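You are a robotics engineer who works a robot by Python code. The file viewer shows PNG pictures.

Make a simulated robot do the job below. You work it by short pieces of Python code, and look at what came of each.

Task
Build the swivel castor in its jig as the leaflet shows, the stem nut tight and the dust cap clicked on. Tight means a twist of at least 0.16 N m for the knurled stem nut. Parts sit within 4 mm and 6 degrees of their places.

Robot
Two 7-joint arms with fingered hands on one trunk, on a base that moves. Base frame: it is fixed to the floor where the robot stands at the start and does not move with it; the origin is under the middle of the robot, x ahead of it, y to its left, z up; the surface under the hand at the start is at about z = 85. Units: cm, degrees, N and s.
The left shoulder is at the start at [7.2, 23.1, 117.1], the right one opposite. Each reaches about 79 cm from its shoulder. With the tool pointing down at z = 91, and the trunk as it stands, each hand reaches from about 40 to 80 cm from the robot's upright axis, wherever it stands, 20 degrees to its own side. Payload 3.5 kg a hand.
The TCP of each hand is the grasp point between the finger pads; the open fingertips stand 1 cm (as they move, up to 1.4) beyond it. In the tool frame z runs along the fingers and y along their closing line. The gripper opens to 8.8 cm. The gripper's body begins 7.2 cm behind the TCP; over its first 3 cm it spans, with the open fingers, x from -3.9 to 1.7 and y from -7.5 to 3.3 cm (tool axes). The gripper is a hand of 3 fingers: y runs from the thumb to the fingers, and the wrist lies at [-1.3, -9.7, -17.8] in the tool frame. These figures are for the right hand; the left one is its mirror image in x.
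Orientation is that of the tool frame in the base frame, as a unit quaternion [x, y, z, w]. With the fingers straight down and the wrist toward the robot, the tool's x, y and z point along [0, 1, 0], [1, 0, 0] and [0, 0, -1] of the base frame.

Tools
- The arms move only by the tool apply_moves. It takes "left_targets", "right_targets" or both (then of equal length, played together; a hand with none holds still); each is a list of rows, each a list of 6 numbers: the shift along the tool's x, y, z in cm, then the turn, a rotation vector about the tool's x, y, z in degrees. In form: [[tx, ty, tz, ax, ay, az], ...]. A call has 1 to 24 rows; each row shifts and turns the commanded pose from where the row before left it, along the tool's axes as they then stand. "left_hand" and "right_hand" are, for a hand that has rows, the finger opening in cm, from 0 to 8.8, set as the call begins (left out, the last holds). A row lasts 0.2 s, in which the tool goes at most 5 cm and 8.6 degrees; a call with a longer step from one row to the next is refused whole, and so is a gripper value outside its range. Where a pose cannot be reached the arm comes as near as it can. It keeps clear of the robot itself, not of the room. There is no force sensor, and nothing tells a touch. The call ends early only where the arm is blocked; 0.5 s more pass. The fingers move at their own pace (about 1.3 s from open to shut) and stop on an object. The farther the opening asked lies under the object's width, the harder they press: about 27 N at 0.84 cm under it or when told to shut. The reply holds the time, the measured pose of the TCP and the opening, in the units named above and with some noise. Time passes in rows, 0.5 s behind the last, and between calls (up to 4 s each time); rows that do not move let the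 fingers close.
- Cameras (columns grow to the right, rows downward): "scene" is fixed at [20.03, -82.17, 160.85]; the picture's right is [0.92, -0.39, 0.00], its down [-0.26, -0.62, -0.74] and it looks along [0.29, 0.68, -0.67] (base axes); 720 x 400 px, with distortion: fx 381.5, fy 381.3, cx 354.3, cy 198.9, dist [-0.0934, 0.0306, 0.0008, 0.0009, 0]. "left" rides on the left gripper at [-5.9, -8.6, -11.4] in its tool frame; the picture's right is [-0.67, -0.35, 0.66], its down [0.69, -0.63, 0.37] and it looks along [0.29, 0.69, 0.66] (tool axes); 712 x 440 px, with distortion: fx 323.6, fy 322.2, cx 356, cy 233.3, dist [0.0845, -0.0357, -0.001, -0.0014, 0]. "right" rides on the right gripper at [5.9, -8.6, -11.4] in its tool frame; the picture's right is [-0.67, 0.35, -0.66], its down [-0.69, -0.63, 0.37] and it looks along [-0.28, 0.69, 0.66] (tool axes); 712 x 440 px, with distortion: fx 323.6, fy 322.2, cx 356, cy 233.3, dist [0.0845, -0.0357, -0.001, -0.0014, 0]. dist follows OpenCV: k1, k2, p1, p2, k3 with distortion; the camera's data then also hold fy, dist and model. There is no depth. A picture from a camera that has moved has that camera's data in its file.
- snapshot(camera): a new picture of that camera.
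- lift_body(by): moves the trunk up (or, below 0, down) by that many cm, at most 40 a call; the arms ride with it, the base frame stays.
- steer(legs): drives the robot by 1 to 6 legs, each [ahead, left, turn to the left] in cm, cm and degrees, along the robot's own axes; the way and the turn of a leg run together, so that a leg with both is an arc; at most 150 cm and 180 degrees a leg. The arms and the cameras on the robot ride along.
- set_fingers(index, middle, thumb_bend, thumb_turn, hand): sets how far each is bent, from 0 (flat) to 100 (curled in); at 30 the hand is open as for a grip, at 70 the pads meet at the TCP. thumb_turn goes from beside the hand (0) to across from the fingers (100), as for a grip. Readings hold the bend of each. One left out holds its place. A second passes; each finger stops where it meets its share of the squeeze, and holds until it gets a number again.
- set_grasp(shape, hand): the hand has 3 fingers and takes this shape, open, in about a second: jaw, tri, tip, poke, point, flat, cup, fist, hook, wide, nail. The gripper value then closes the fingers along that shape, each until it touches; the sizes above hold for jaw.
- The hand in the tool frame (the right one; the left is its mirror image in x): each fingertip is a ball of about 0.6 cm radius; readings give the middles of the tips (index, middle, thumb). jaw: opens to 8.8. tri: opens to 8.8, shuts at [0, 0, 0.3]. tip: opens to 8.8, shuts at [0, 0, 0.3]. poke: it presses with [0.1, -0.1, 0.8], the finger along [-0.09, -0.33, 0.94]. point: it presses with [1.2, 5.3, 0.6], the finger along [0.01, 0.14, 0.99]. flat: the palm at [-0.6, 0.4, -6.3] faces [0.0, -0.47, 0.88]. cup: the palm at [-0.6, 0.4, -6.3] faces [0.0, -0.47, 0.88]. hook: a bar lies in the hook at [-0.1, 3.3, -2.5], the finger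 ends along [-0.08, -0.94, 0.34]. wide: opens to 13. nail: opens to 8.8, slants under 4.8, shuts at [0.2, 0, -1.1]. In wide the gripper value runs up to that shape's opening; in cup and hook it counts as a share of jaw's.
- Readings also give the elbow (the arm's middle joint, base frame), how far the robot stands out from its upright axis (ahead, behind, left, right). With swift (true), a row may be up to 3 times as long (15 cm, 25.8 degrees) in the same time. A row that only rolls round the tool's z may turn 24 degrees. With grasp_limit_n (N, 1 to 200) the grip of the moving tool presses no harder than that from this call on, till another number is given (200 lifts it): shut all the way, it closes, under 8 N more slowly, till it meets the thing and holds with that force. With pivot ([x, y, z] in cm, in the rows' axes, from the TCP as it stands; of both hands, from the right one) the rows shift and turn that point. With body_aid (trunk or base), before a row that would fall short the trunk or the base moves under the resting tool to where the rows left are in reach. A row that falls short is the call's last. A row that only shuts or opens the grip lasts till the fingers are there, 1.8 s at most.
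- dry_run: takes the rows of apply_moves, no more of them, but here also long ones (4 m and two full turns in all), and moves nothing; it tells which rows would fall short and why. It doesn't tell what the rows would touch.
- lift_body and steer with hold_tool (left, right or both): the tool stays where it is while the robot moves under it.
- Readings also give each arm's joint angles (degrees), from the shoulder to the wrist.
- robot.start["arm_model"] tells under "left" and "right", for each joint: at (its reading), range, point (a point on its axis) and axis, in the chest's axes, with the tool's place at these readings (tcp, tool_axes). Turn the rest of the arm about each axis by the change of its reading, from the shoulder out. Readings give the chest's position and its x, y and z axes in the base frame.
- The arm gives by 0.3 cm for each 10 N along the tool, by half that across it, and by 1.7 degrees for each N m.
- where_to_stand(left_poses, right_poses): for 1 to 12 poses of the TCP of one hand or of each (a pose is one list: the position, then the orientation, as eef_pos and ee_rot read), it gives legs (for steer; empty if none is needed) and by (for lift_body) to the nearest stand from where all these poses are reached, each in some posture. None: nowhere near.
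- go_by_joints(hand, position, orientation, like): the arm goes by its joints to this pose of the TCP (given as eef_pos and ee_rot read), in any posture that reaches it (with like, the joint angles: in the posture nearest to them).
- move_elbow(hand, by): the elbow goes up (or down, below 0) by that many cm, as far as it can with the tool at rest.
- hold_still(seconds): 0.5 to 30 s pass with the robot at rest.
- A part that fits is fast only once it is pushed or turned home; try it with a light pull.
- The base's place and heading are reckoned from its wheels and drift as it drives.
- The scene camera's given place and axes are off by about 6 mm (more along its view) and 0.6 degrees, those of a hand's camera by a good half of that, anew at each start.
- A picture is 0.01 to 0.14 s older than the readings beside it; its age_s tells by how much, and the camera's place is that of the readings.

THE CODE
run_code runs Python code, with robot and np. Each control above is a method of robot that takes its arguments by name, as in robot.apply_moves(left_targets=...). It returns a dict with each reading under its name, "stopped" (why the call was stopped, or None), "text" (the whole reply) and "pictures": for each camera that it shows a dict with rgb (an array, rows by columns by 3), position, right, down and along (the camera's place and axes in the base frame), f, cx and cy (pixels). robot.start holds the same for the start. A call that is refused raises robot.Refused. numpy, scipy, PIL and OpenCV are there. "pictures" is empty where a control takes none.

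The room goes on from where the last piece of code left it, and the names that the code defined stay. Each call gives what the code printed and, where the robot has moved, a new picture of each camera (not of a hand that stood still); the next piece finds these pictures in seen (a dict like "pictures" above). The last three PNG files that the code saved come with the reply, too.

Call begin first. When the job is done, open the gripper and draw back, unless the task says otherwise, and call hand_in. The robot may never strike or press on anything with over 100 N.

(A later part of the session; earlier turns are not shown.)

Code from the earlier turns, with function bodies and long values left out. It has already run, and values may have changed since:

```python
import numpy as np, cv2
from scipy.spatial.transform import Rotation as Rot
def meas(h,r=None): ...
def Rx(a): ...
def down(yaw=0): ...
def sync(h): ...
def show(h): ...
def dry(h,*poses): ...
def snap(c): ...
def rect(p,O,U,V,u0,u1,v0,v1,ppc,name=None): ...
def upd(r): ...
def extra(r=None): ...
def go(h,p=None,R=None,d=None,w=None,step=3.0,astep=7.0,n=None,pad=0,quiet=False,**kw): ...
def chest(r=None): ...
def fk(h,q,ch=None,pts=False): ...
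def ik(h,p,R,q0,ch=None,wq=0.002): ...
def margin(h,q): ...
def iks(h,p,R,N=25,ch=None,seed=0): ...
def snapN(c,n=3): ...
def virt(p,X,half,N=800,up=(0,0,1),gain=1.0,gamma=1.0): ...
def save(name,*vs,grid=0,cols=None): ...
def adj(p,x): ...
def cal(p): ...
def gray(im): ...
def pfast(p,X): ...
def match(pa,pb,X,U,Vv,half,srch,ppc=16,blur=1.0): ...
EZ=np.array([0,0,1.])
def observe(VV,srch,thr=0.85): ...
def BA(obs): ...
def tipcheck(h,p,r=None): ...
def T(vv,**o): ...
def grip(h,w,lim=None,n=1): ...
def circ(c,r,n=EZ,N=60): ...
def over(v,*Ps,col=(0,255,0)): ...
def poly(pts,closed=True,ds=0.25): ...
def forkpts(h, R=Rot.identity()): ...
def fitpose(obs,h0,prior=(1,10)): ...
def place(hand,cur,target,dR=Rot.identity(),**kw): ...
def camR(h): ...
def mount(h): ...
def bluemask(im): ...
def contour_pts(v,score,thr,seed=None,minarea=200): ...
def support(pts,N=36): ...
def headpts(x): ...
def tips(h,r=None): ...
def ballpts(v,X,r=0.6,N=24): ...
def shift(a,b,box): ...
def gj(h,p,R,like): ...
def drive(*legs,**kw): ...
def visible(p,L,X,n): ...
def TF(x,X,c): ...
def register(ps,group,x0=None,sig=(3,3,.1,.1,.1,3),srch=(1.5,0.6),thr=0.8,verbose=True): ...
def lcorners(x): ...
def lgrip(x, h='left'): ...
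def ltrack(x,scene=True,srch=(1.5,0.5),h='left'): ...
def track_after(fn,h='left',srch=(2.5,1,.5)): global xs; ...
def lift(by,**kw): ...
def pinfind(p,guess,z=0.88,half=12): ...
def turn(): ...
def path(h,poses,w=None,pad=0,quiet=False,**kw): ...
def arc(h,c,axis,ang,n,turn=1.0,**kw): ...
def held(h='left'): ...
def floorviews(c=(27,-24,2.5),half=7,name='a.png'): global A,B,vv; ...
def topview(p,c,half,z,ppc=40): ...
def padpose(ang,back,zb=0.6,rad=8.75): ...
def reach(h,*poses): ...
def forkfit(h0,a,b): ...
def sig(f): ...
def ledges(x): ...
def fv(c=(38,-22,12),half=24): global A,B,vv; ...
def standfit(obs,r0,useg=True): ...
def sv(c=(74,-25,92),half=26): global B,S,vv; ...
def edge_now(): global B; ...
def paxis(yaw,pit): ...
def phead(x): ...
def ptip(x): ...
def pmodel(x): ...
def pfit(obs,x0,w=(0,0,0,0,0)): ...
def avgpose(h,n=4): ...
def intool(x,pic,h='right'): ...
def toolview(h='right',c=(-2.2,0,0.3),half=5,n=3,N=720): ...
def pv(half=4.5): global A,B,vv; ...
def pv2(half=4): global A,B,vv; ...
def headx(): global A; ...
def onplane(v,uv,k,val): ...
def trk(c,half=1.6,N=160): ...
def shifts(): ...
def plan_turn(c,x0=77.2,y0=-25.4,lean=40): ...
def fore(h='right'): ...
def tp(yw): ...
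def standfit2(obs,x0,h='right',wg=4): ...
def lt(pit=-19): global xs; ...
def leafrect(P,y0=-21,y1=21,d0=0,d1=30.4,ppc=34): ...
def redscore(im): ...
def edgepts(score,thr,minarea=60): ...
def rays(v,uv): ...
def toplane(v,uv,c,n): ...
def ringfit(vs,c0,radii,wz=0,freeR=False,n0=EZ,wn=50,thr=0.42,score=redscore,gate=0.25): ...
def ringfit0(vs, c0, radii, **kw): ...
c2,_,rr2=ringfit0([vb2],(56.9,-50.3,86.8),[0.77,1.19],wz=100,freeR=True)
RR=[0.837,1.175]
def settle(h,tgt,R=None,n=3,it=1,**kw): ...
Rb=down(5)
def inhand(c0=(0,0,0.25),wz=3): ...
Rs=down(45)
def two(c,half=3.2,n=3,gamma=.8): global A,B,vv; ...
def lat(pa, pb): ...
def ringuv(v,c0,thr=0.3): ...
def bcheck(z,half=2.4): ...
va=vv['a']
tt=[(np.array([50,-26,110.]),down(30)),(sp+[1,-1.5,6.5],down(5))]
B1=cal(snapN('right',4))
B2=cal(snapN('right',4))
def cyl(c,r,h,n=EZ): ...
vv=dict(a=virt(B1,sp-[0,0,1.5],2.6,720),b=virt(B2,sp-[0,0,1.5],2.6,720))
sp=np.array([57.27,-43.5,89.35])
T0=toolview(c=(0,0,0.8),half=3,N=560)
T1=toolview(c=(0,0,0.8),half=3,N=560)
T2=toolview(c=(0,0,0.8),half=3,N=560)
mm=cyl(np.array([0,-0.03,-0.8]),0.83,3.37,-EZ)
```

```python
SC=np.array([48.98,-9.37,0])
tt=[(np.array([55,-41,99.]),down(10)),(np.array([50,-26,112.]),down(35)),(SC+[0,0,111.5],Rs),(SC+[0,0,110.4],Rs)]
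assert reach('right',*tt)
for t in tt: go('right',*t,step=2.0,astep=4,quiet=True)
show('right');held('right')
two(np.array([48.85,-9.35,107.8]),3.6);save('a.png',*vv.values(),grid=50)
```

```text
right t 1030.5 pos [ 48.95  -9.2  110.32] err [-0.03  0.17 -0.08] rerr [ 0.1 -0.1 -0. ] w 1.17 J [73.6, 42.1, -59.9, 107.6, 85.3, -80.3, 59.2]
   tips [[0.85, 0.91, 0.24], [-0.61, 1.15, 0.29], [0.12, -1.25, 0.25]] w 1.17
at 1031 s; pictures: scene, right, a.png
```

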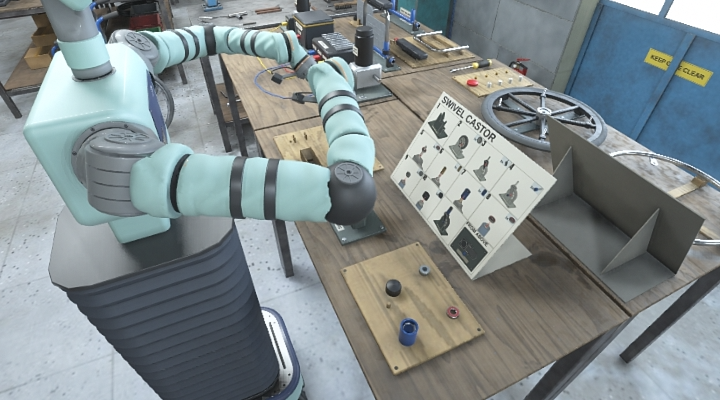

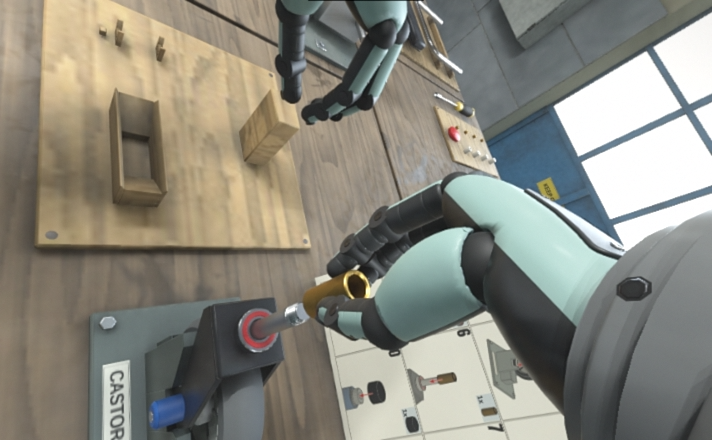

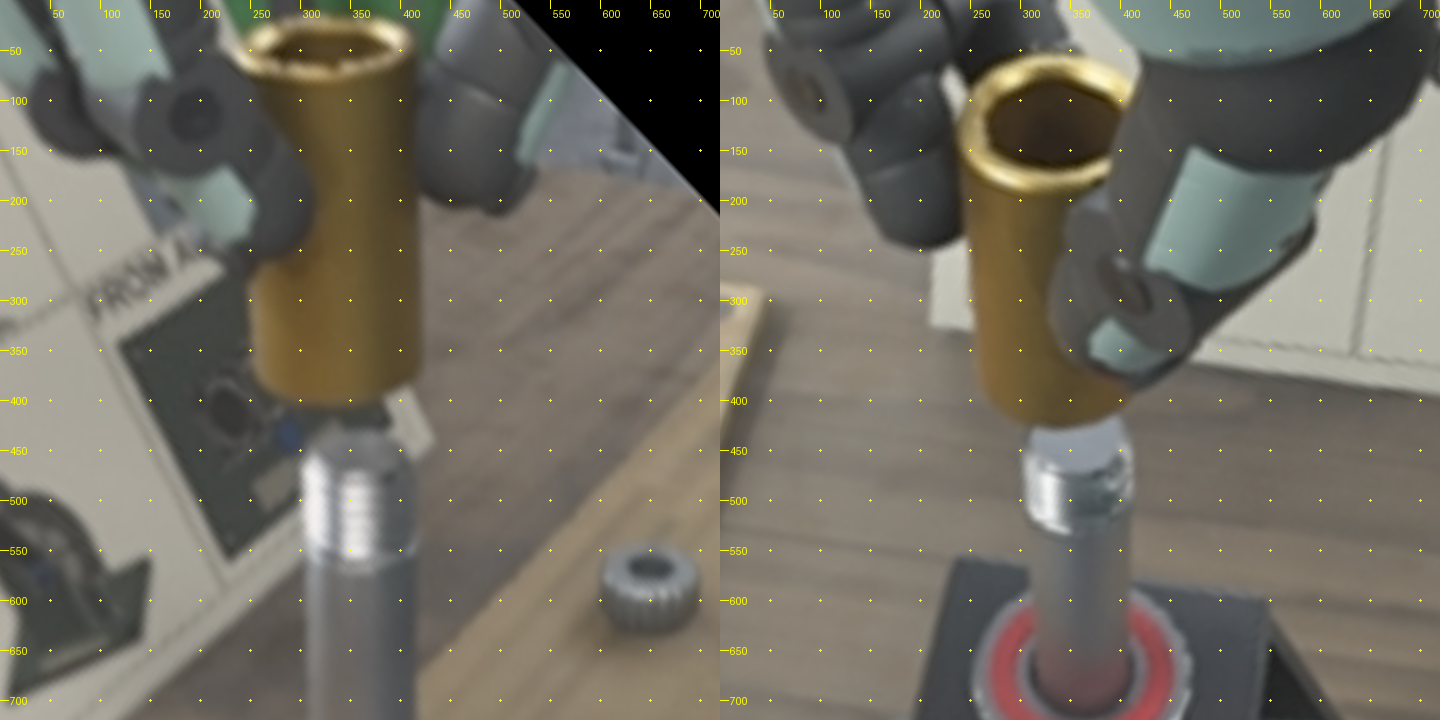

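```python
d=lat((359,450),(358,437))-lat((337,365),(338,370));print(d, lat((326,47),(334,125))-lat((337,365),(338,370)))
go('right',d=[d[0],d[1],-0.6],step=0.4)
two(np.array([48.85,-9.35,106.9]),2.4);save('a.png',*vv.values(),grid=50)
```

```text
[-0.121 -0.228] [0.09  0.018]
right t 1031.2 pos [ 48.95  -9.38 109.6 ] err [ 0.09  0.22 -0.2 ] rerr [ 0.1 -0.1 -0. ] w 1.17 J [72.7, 42.2, -60.1, 107.9, 84.3, -79.9, 58.9]
at 1031 s; pictures: scene, right, a.png
```

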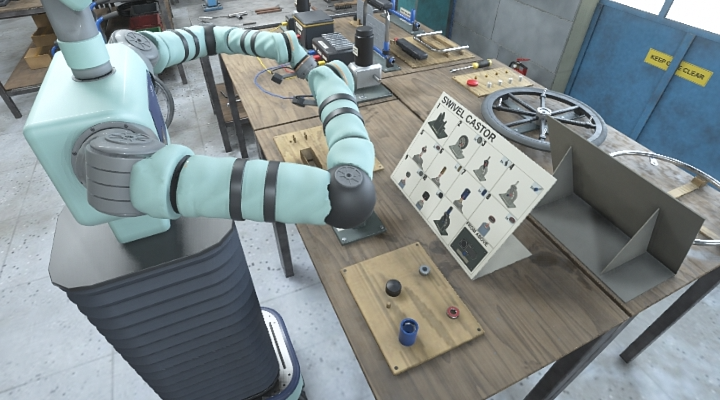

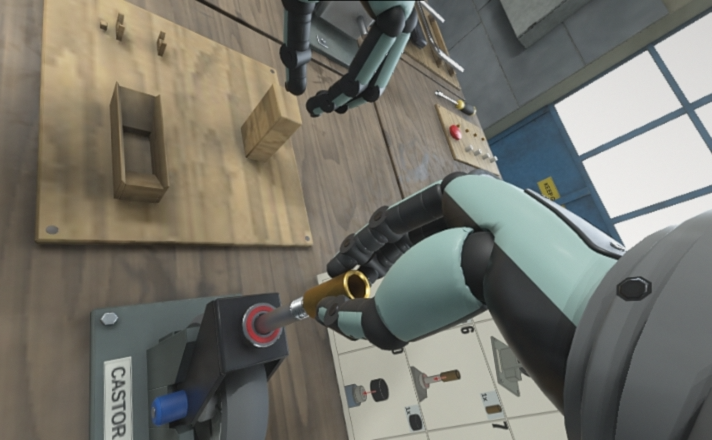

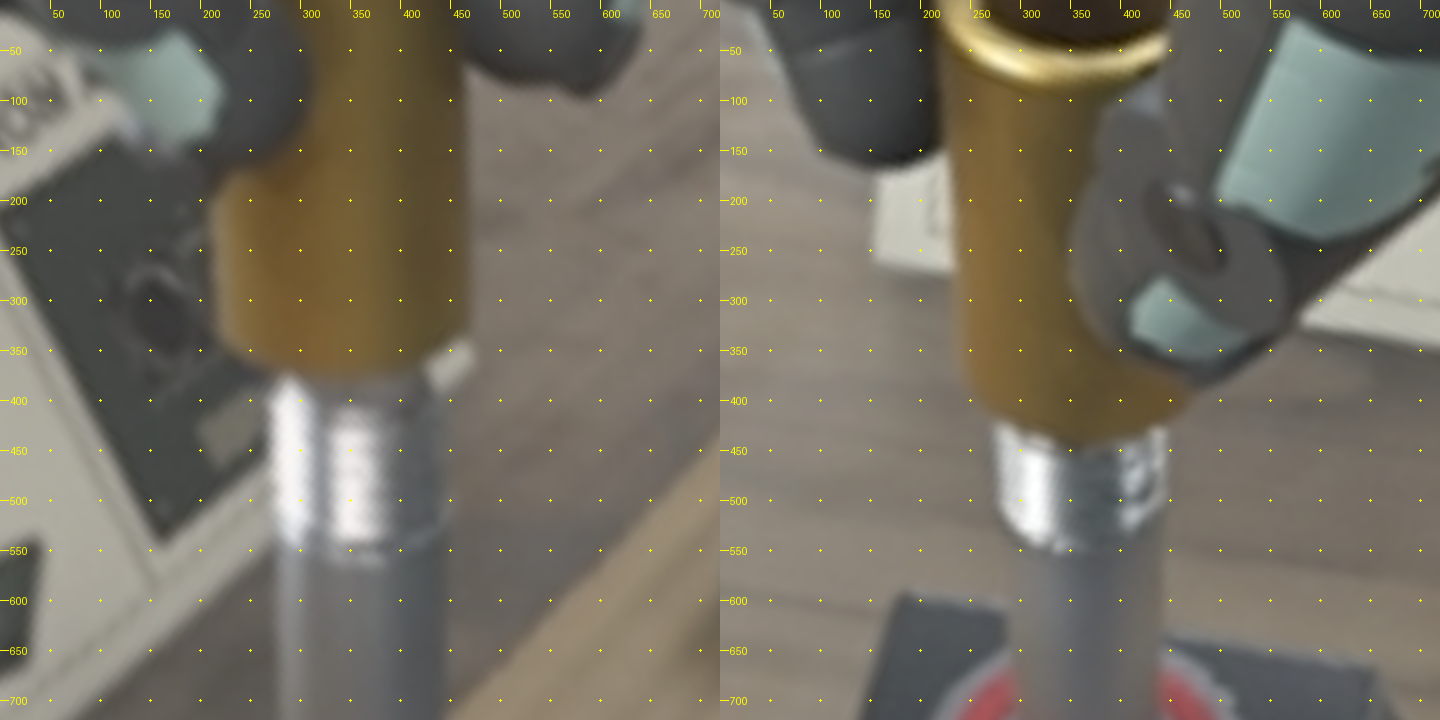

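```python
d=lat((358,400),(360,440))-lat((343,320),(362,350));print(d)
go('right',d=[d[0],d[1],-0.1],step=0.4)
two(np.array([48.85,-9.35,106.9]),2.4);va,vb=vv['a'],vv['b']
go('right',d=[0,0,-1.6],step=0.2);held('right')
two(np.array([48.85,-9.35,106.0]),3.2);save('a.png',va,vb,vv['a'],vv['b'],cols=2)
```

```text
[-0.11  -0.007]
right t 1031.7 pos [ 48.76  -9.36 109.56] err [ 0.01  0.25 -0.14] rerr [ 0.1 -0.  -0.2] w 1.17 J [72.6, 42.3, -60.1, 108.3, 84.2, -79.9, 59.2]
right t 1033.6 pos [ 48.83  -9.45 107.98] err [ 0.08  0.16 -0.12] rerr [ 0.2 -0.1 -0.2] w 1.06 J [70.8, 41.7, -60.8, 107.9, 81.7, -78.6, 58.6]
   tips [[0.85, 0.91, 0.24], [-0.67, 0.95, 0.37], [0.03, -1.37, 0.18]] w 1.06
at 1034 s; pictures: scene, right, a.png
```

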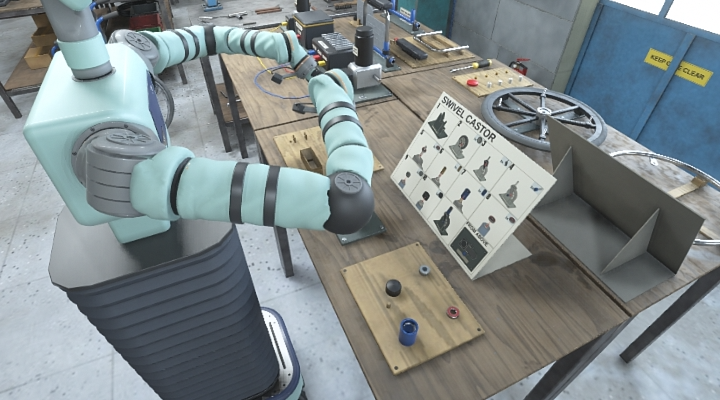

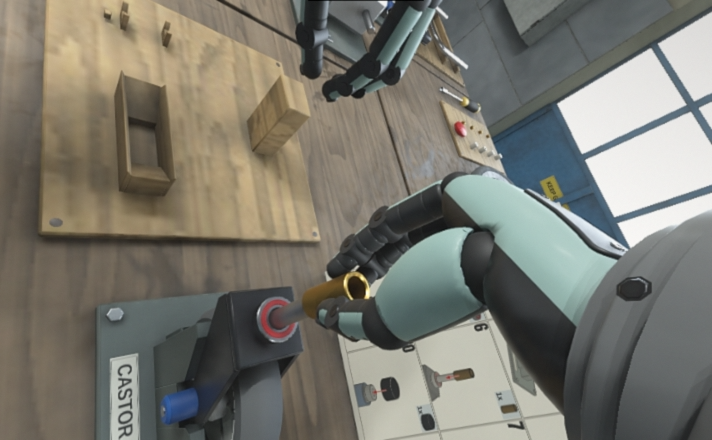

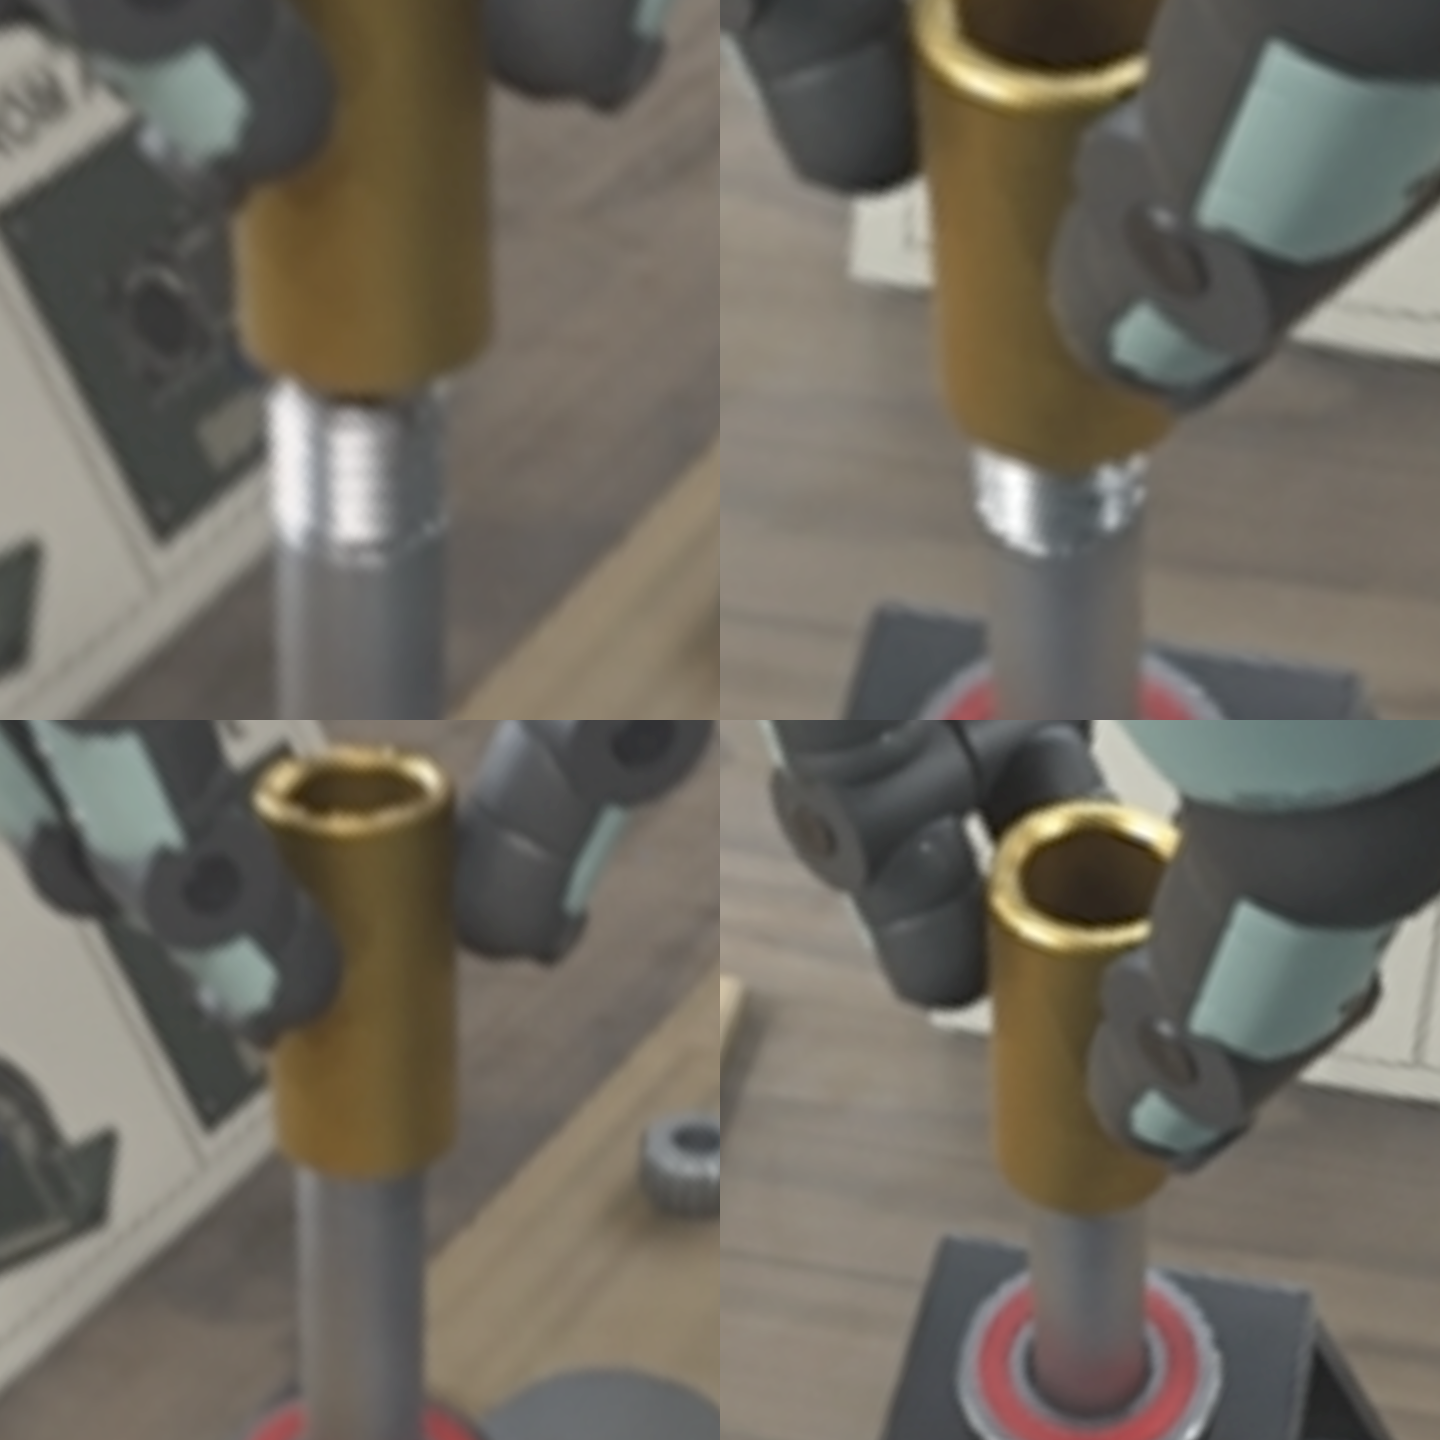

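```python
go('right',d=[0,0.04,-3.5],step=0.4);held('right')
grip('right',4.0,n=3)
go('right',d=[0,0,5.5],step=1.5)
two(np.array([48.85,-9.35,103.5]),4.5);va=vv['a']
ho=np.array([44.85,-51.35,90.95])
tt=[(np.array([48,-28,110.]),down(30)),(ho+[2,-2.5,7.5],down(5))]
assert reach('right',*tt)
for t in tt: go('right',*t,quiet=True,w=5.5)
B1=cal(snapN('right',4))
settle('right',ho+[0,0,3.0],Rb,step=1.5)
B2=cal(snapN('right',4))
vv=dict(a=virt(B1,ho-[0,0,2],4,720),b=virt(B2,ho-[0,0,2],4,720))
save('a.png',va,*[over(v,cyl(ho,1.75,4.95),circ(ho,1.42)) for v in vv.values()],grid=0,cols=3)
```

```text
right t 1035.7 pos [ 48.88  -9.49 104.46] err [ 0.13  0.08 -0.14] rerr [ 0.2 -0.1 -0.2] w 0.92 J [66.8, 40.3, -62.3, 106.9, 76.2, -75.7, 57.2]
   tips [[0.85, 0.91, 0.24], [-0.67, 0.95, 0.37], [0.08, -1.27, 0.39]] w 0.92
right t 1037.7 pos [ 48.86  -9.49 104.49] err [ 0.11  0.08 -0.11] rerr [ 0.2 -0.1 -0.2] w 3.93 J [66.8, 40.3, -62.3, 107.0, 76.2, -75.7, 57.3]
[[0.68, 2.63, 0.43], [-0.78, 2.63, 0.39], [-0.09, -2.72, 0.32]] [51.0, 51.0, 53.0, 100.0]
right t 1039.0 pos [ 48.75  -9.36 109.99] err [ 0.    0.21 -0.11] rerr [-0.3 -0.  -0.2] w 3.93 J [72.7, 41.9, -59.4, 107.9, 85.1, -81.3, 59.2]
right t 1046.8 pos [ 44.76 -51.43  93.93] err [-0.19  0.1   0.17] rerr [ 0.  -0.2 -0.1] w 5.64 J [22.0, 89.2, -49.1, 108.1, 60.1, -34.5, 53.0]
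at 1047 s; pictures: scene, right
```

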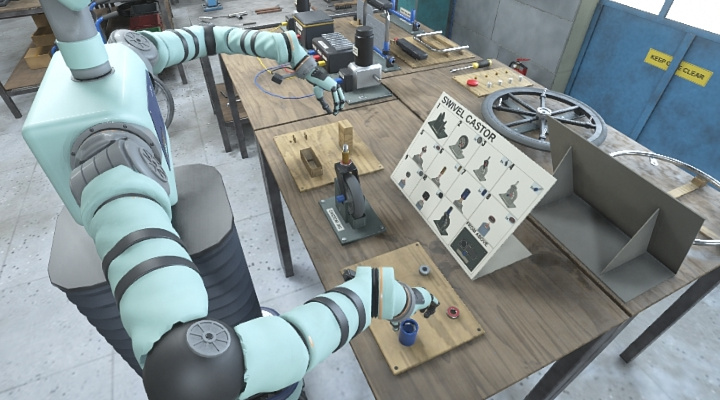

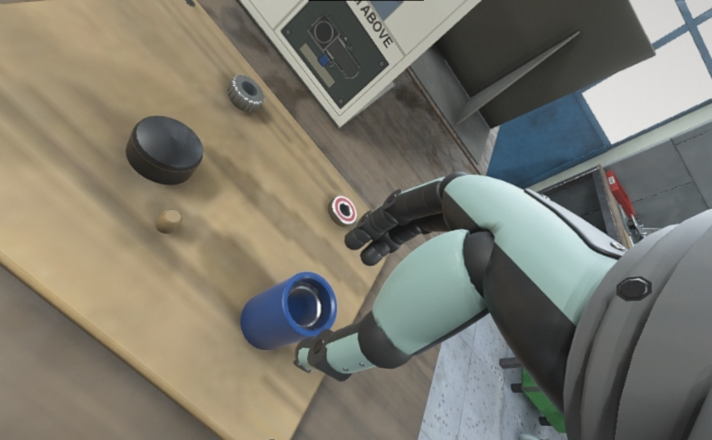

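```python
save('a.png',*[over(v,cyl(ho,1.75,4.95),circ(ho,1.42)) for v in vv.values()],grid=50)
save('b.png',va)
```

```text
at 1047 s; pictures: a.png, b.png
```

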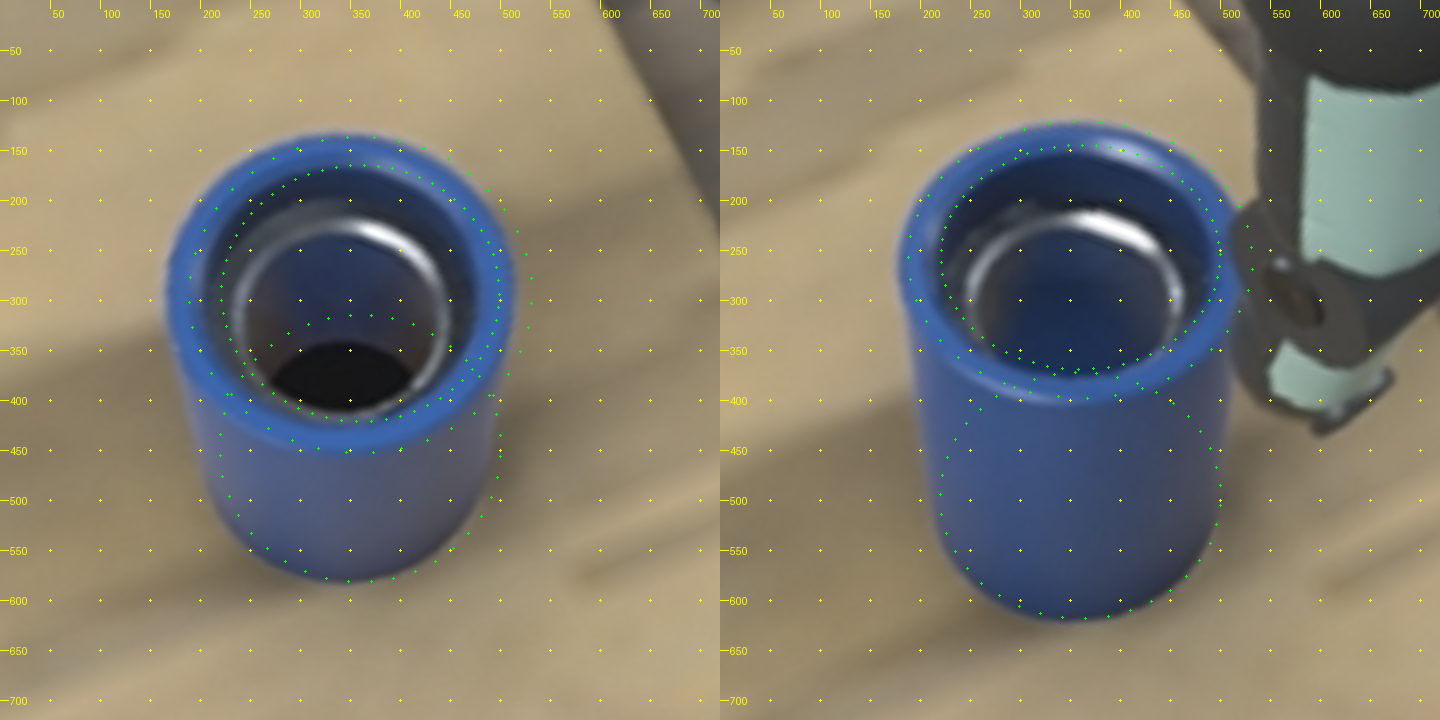

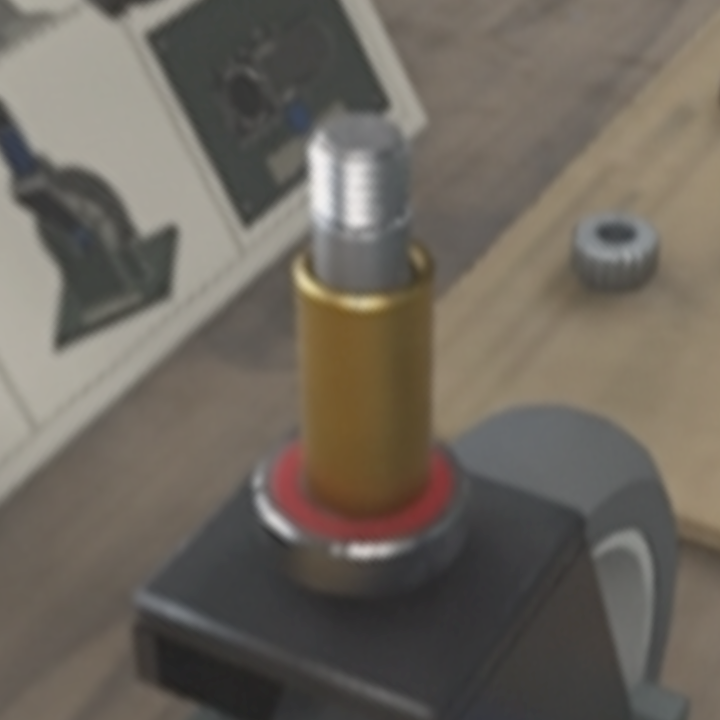

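```python
ho=np.array([44.89,-51.27,90.95])
settle('right',[ho[0]+0.03,ho[1],89.7],Rb,w=5.4,step=0.8)
T0=toolview(c=(0,0,0.8),half=4,N=480)
grip('right',0,lim=6,n=1);grip('right',0,n=3)
T1=toolview(c=(0,0,0.8),half=4,N=480)
go('right',d=[0,0,1.0],step=0.4);upd(robot.hold_still(seconds=4));held('right')
T2=toolview(c=(0,0,0.8),half=4,N=480)
mm=cyl(np.array([0,-0.03,-1.25]),1.77,4.97,-EZ)
save('a.png',*[over(t,mm) for t in (T0,T1,T2)],cols=3)
```

```text
right t 1049.7 pos [ 44.94 -51.05  89.68] err [-0.11  0.19  0.01] rerr [-0.2 -0.2 -0.1] w 5.47 J [19.9, 82.7, -49.5, 103.2, 54.0, -33.3, 53.3]
right t 1051.2 pos [ 44.95 -51.04  89.65] err [-0.1   0.2  -0.02] rerr [ 0.  -0.2 -0.1] w 3.02 J [19.9, 82.7, -49.5, 103.2, 54.0, -33.3, 53.3]
[[0.8, 1.79, 0.29], [-0.67, 2.06, 0.31], [0.02, -2.39, 0.23]] [59.0, 58.0, 54.0, 100.0]
right t 1052.0 pos [ 44.94 -51.05  89.66] err [-0.11  0.19 -0.01] rerr [ 0.  -0.2 -0.1] w 2.92 J [19.9, 82.6, -49.5, 103.2, 54.0, -33.3, 53.3]
[[0.8, 1.79, 0.29], [-0.67, 2.06, 0.31], [0.02, -2.38, 0.3]] [59.0, 57.0, 55.0, 100.0]
right t 1053.0 pos [ 44.81 -51.14  90.68] err [-0.24  0.1   0.01] rerr [ 0.  -0.2 -0.1] w 2.93 J [20.3, 84.1, -49.2, 104.6, 55.3, -33.9, 53.5]
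   tips [[0.68, 1.79, 0.3], [-0.76, 1.98, 0.29], [-0.02, -2.4, 0.29]] w 2.87
at 1057 s; pictures: scene, right, a.png
```

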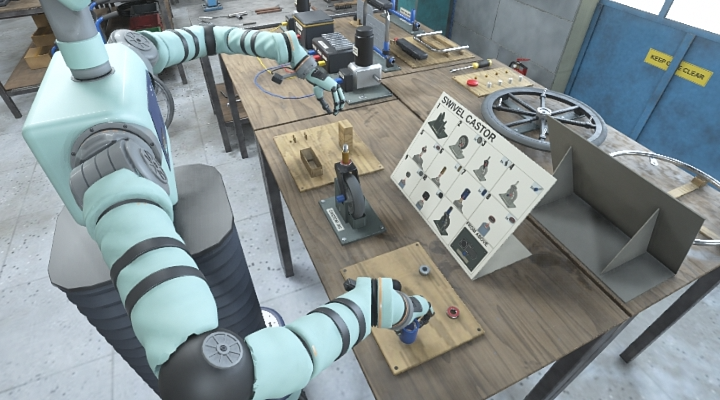

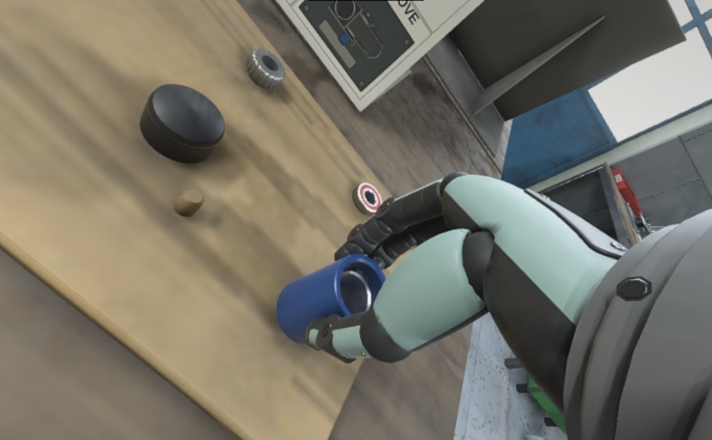

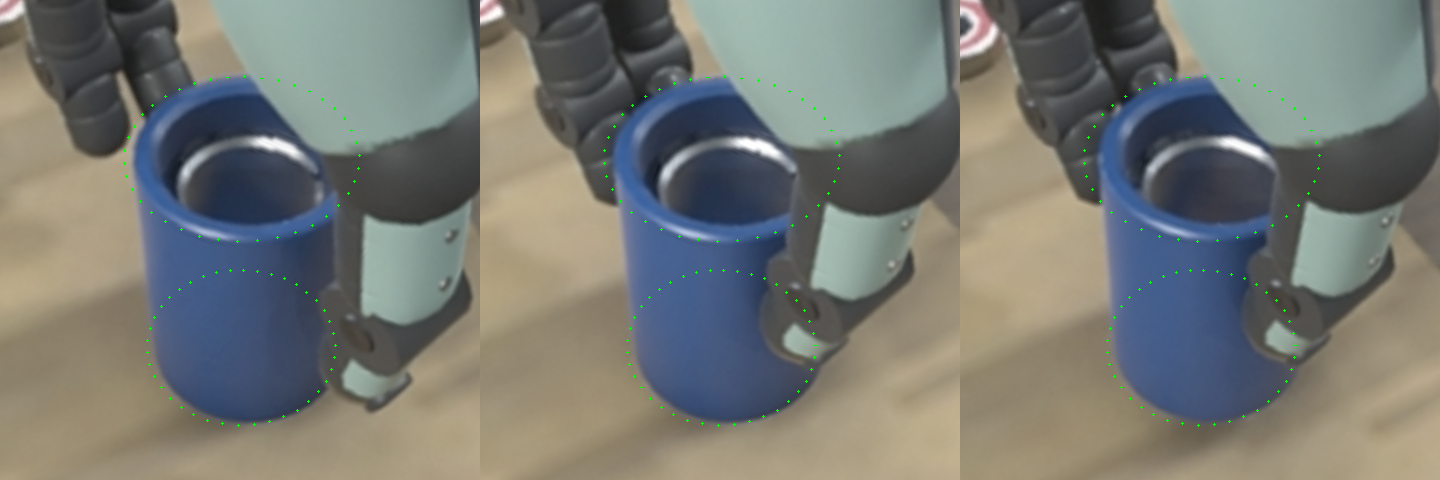

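```python
SC=np.array([48.85,-9.42,0])
tt=[(np.array([46,-46,100.]),down(10)),(np.array([48,-26,113.]),down(35)),(SC+[0,0,112.5],Rs),(SC+[0,0,111.0],Rs)]
assert reach('right',*tt)
for t in tt: go('right',*t,step=2.5,astep=5,quiet=True)
show('right');held('right')
two(np.array([48.85,-9.35,107.8]),4.5);save('a.png',*vv.values(),grid=50)
```

```text
right t 1064.3 pos [ 48.84  -9.32 111.02] err [-0.01  0.1   0.02] rerr [-0.  -0.1 -0.3] w 2.95 J [74.1, 42.3, -59.4, 107.9, 86.3, -81.4, 59.7]
   tips [[0.68, 1.79, 0.3], [-0.65, 1.97, 0.38], [0.04, -2.43, 0.18]] w 2.95
at 1064 s; pictures: scene, right, a.png
```

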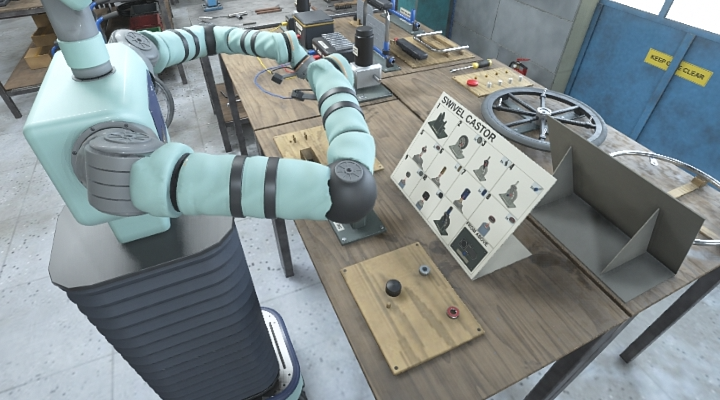

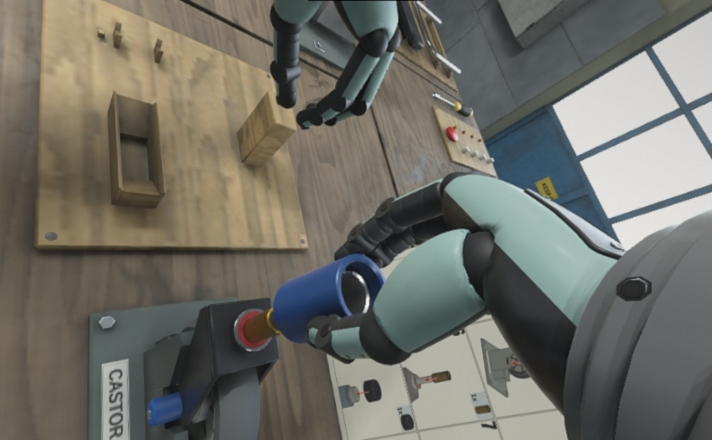

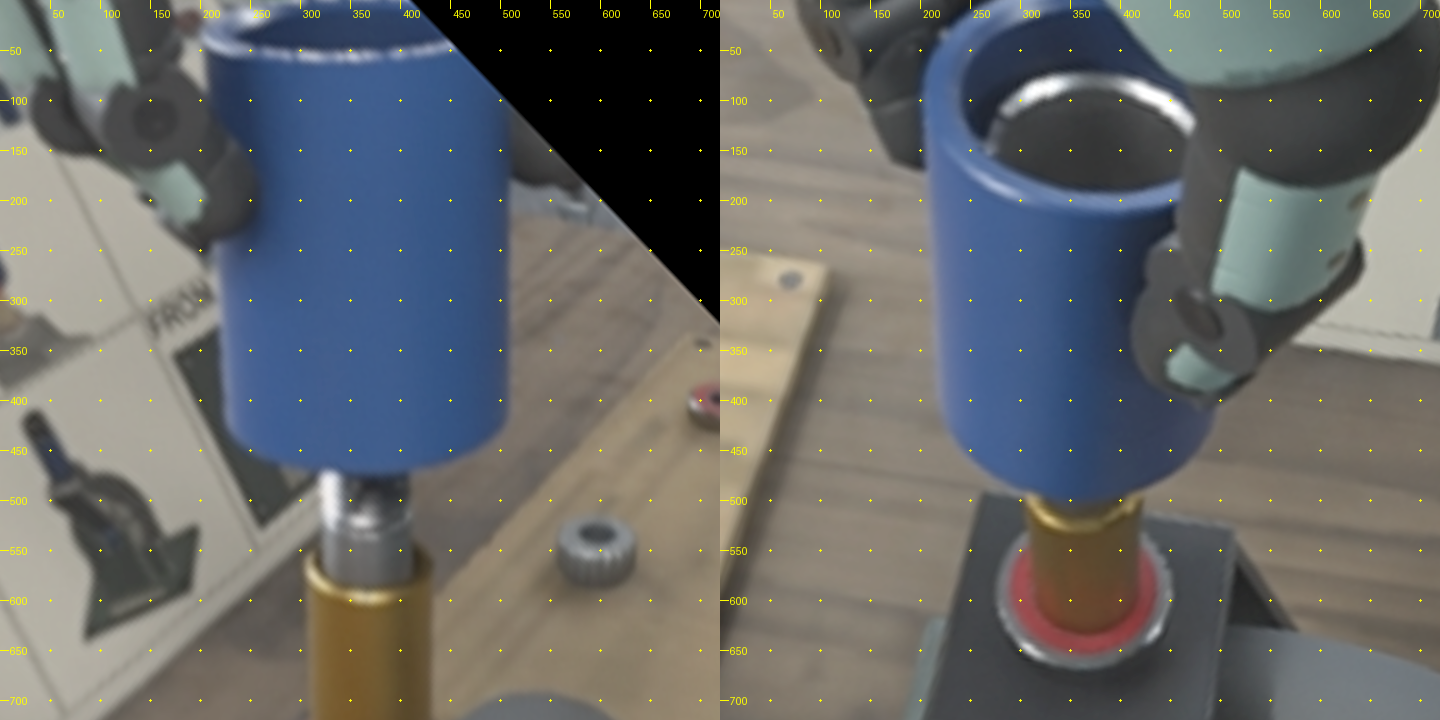

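```python
bot=meas('right')[0]-[0,0,3.72]
dR=Rot.from_rotvec(np.array([-0.09,-0.11,0])/5.0)
place('right',bot,bot+[0,0,-0.5],dR,step=0.5,quiet=True)
go('right',d=[0,0.03,-4.9],step=0.5);held('right')
two(np.array([48.85,-9.35,102.5]),3.6);save('a.png',*vv.values(),grid=50)
```

```text
right t 1067.5 pos [ 48.73  -9.17 105.68] err [-0.04  0.15  0.08] rerr [-0.  -0.2 -0.2] w 2.78 J [68.4, 40.1, -62.5, 107.9, 76.2, -78.1, 59.3]
   tips [[0.67, 1.83, 0.4], [-0.83, 1.98, 0.33], [0.02, -2.33, 0.3]] w 2.78
at 1067 s; pictures: scene, right, a.png
```

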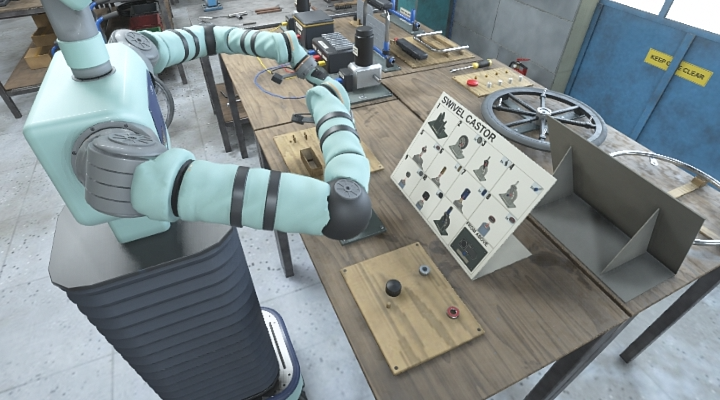

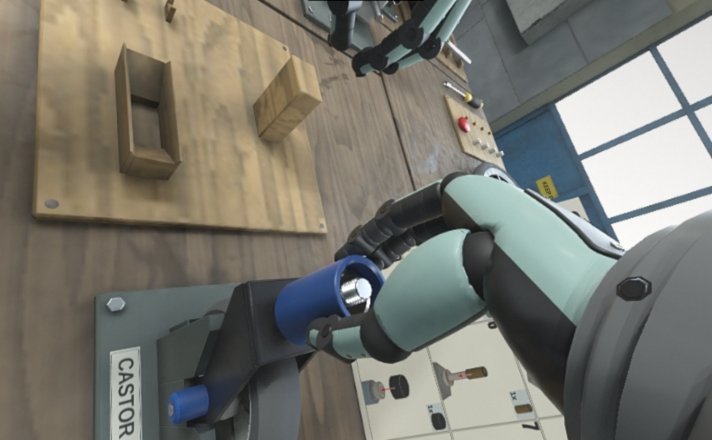

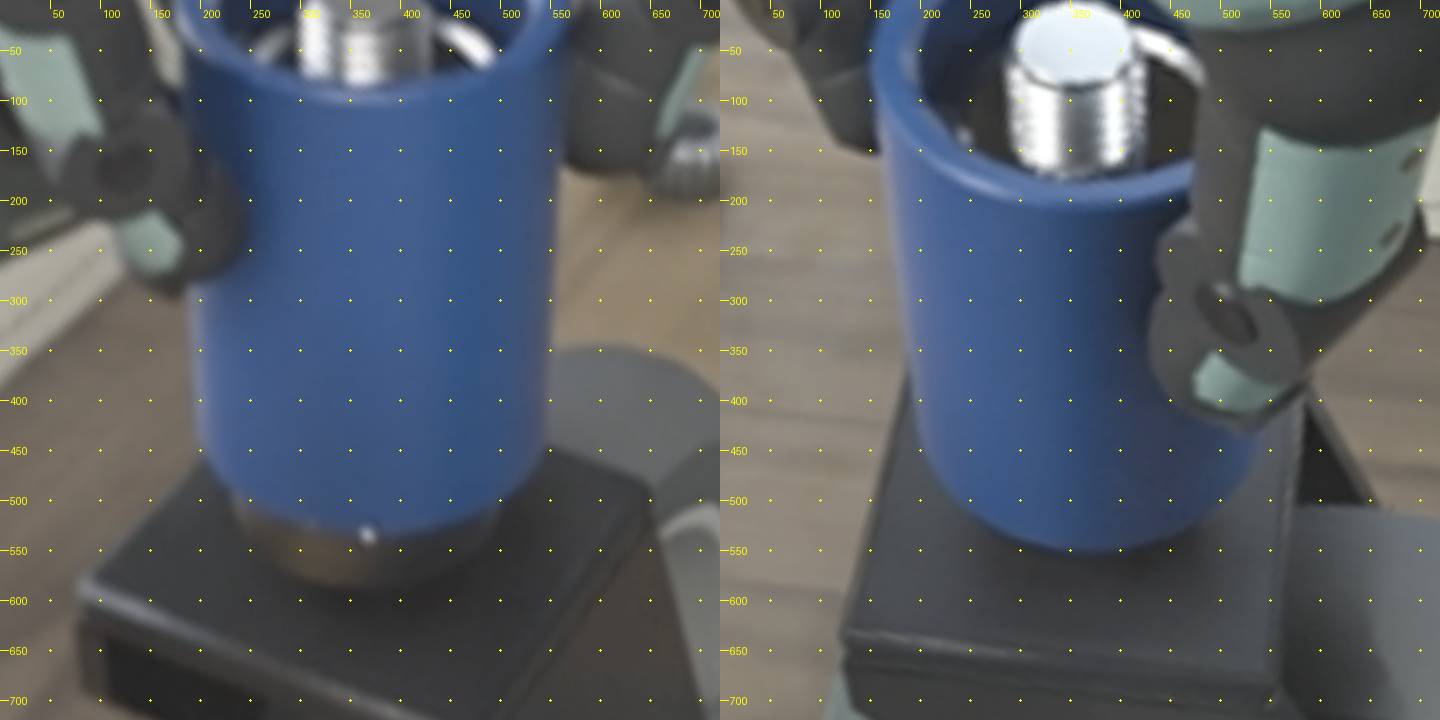

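```python
go('right',d=[0.02,0.06,-0.9],step=0.2)
two(np.array([48.85,-9.35,103]),4.2);va=vv['a']
go('right',d=[0,0,-0.4],step=0.2);held('right')
two(np.array([48.85,-9.35,103]),4.2);save('a.png',va,vv['a'],grid=50)
```

```text
right t 1068.9 pos [ 48.76  -9.08 104.51] err [-0.03  0.18 -0.19] rerr [-0.  -0.2 -0.2] w 2.78 J [67.5, 39.5, -62.9, 107.3, 74.7, -77.3, 58.9]
right t 1069.5 pos [ 48.69  -9.2  104.57] err [-0.1   0.06  0.27] rerr [ 0.1 -0.5 -0.2] w 2.78 J [67.2, 39.5, -63.0, 107.4, 74.3, -77.1, 58.9]
   tips [[0.67, 1.83, 0.4], [-0.83, 1.89, 0.33], [-0.11, -2.41, 0.31]] w 2.78
at 1070 s; pictures: scene, right, a.png
```

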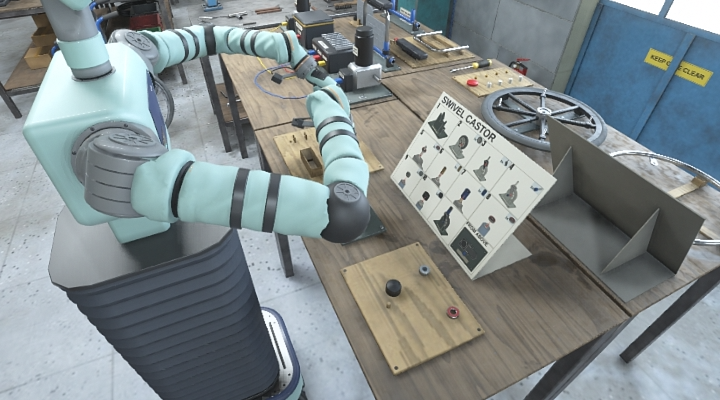

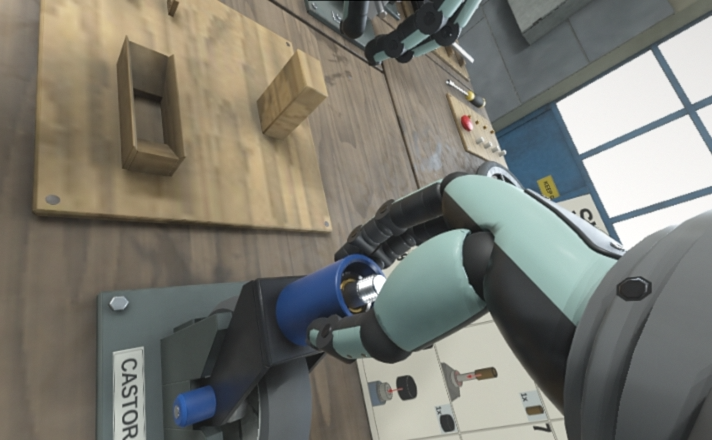

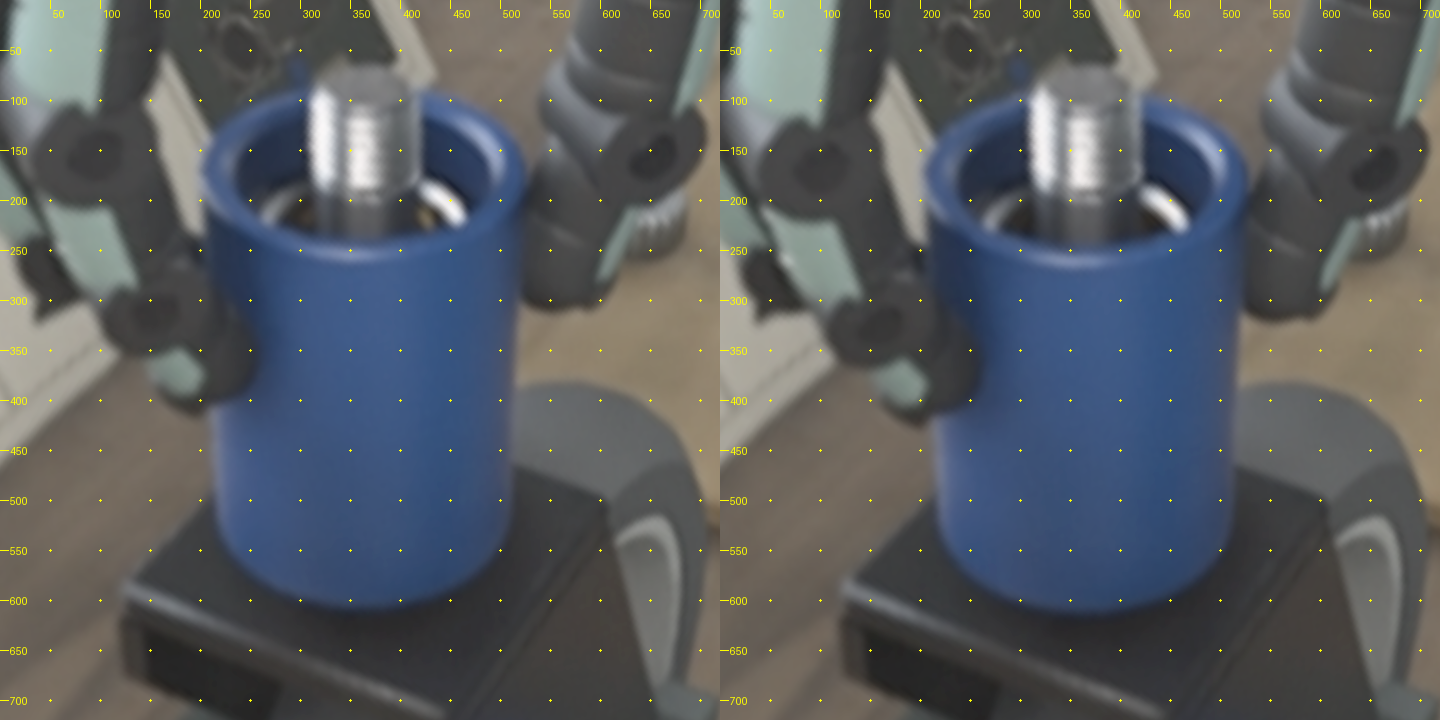

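```python
go('right',d=[0,0,0.2],step=0.3,quiet=True)
grip('right',5.6,n=3)
go('right',d=[0,0,6],R=Rs,step=1.5)
two(np.array([48.85,-9.35,104]),4.2);save('a.png',*[over(v,cyl(np.array([48.78,-9.3,105.7]),1.77,5.0),circ(np.array([48.78,-9.3,104.9]),0.83)) for v in vv.values()],grid=0)
tt=[(np.array([50,-28,110.]),down(30)),(c2+[0,0,7],Rb)]
assert reach('right',*tt)
for t in tt: go('right',*t,quiet=True,w=4.4)
settle('right',c2+[0,0,2.6],Rb,step=1.5)
tv=toolview(c=(0,0,2.6),half=2.6,N=560)
p,R=avgpose('right',2)
ct,_,_=ringfit([tv],R.inv().apply(c2-p),RR,wz=100,n0=R.inv().apply(EZ),thr=0.3)
print('world',p+R.apply(ct),c2)
save('b.png',over(tv,circ(ct,RR[0]),circ(ct,RR[1])))
```

```text
right t 1071.6 pos [ 48.91  -9.08 104.4 ] err [ 0.12  0.18 -0.1 ] rerr [-0.1 -0.3 -0.2] w 5.85 J [67.2, 39.5, -63.0, 107.2, 74.4, -77.1, 58.7]
[[0.72, 3.3, 0.4], [-0.76, 3.42, 0.34], [0.03, -3.47, 0.21]] [44.0, 44.0, 44.0, 99.0]
right t 1072.8 pos [ 48.71  -9.05 110.49] err [-0.08  0.21 -0.01] rerr [ 0.1 -0.1 -0.3] w 5.85 J [74.0, 42.0, -60.0, 108.0, 85.4, -80.8, 60.0]
right t 1080.4 pos [ 56.98 -50.38  89.4 ] err [ 0.02 -0.03  0.16] rerr [-0.2 -0.2  0.1] w 4.39 J [37.4, 64.8, -51.7, 76.1, 73.3, -40.3, 30.1]
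ring c [-0.02  0.05  2.61] n [-0.003  0.003 -1.   ] r [0.837 1.175] inl 1105/1105
world [ 57.044 -50.36   86.8  ] [ 56.82 -50.3   86.8 ]
at 1081 s; pictures: scene, right, a.png, b.png
```

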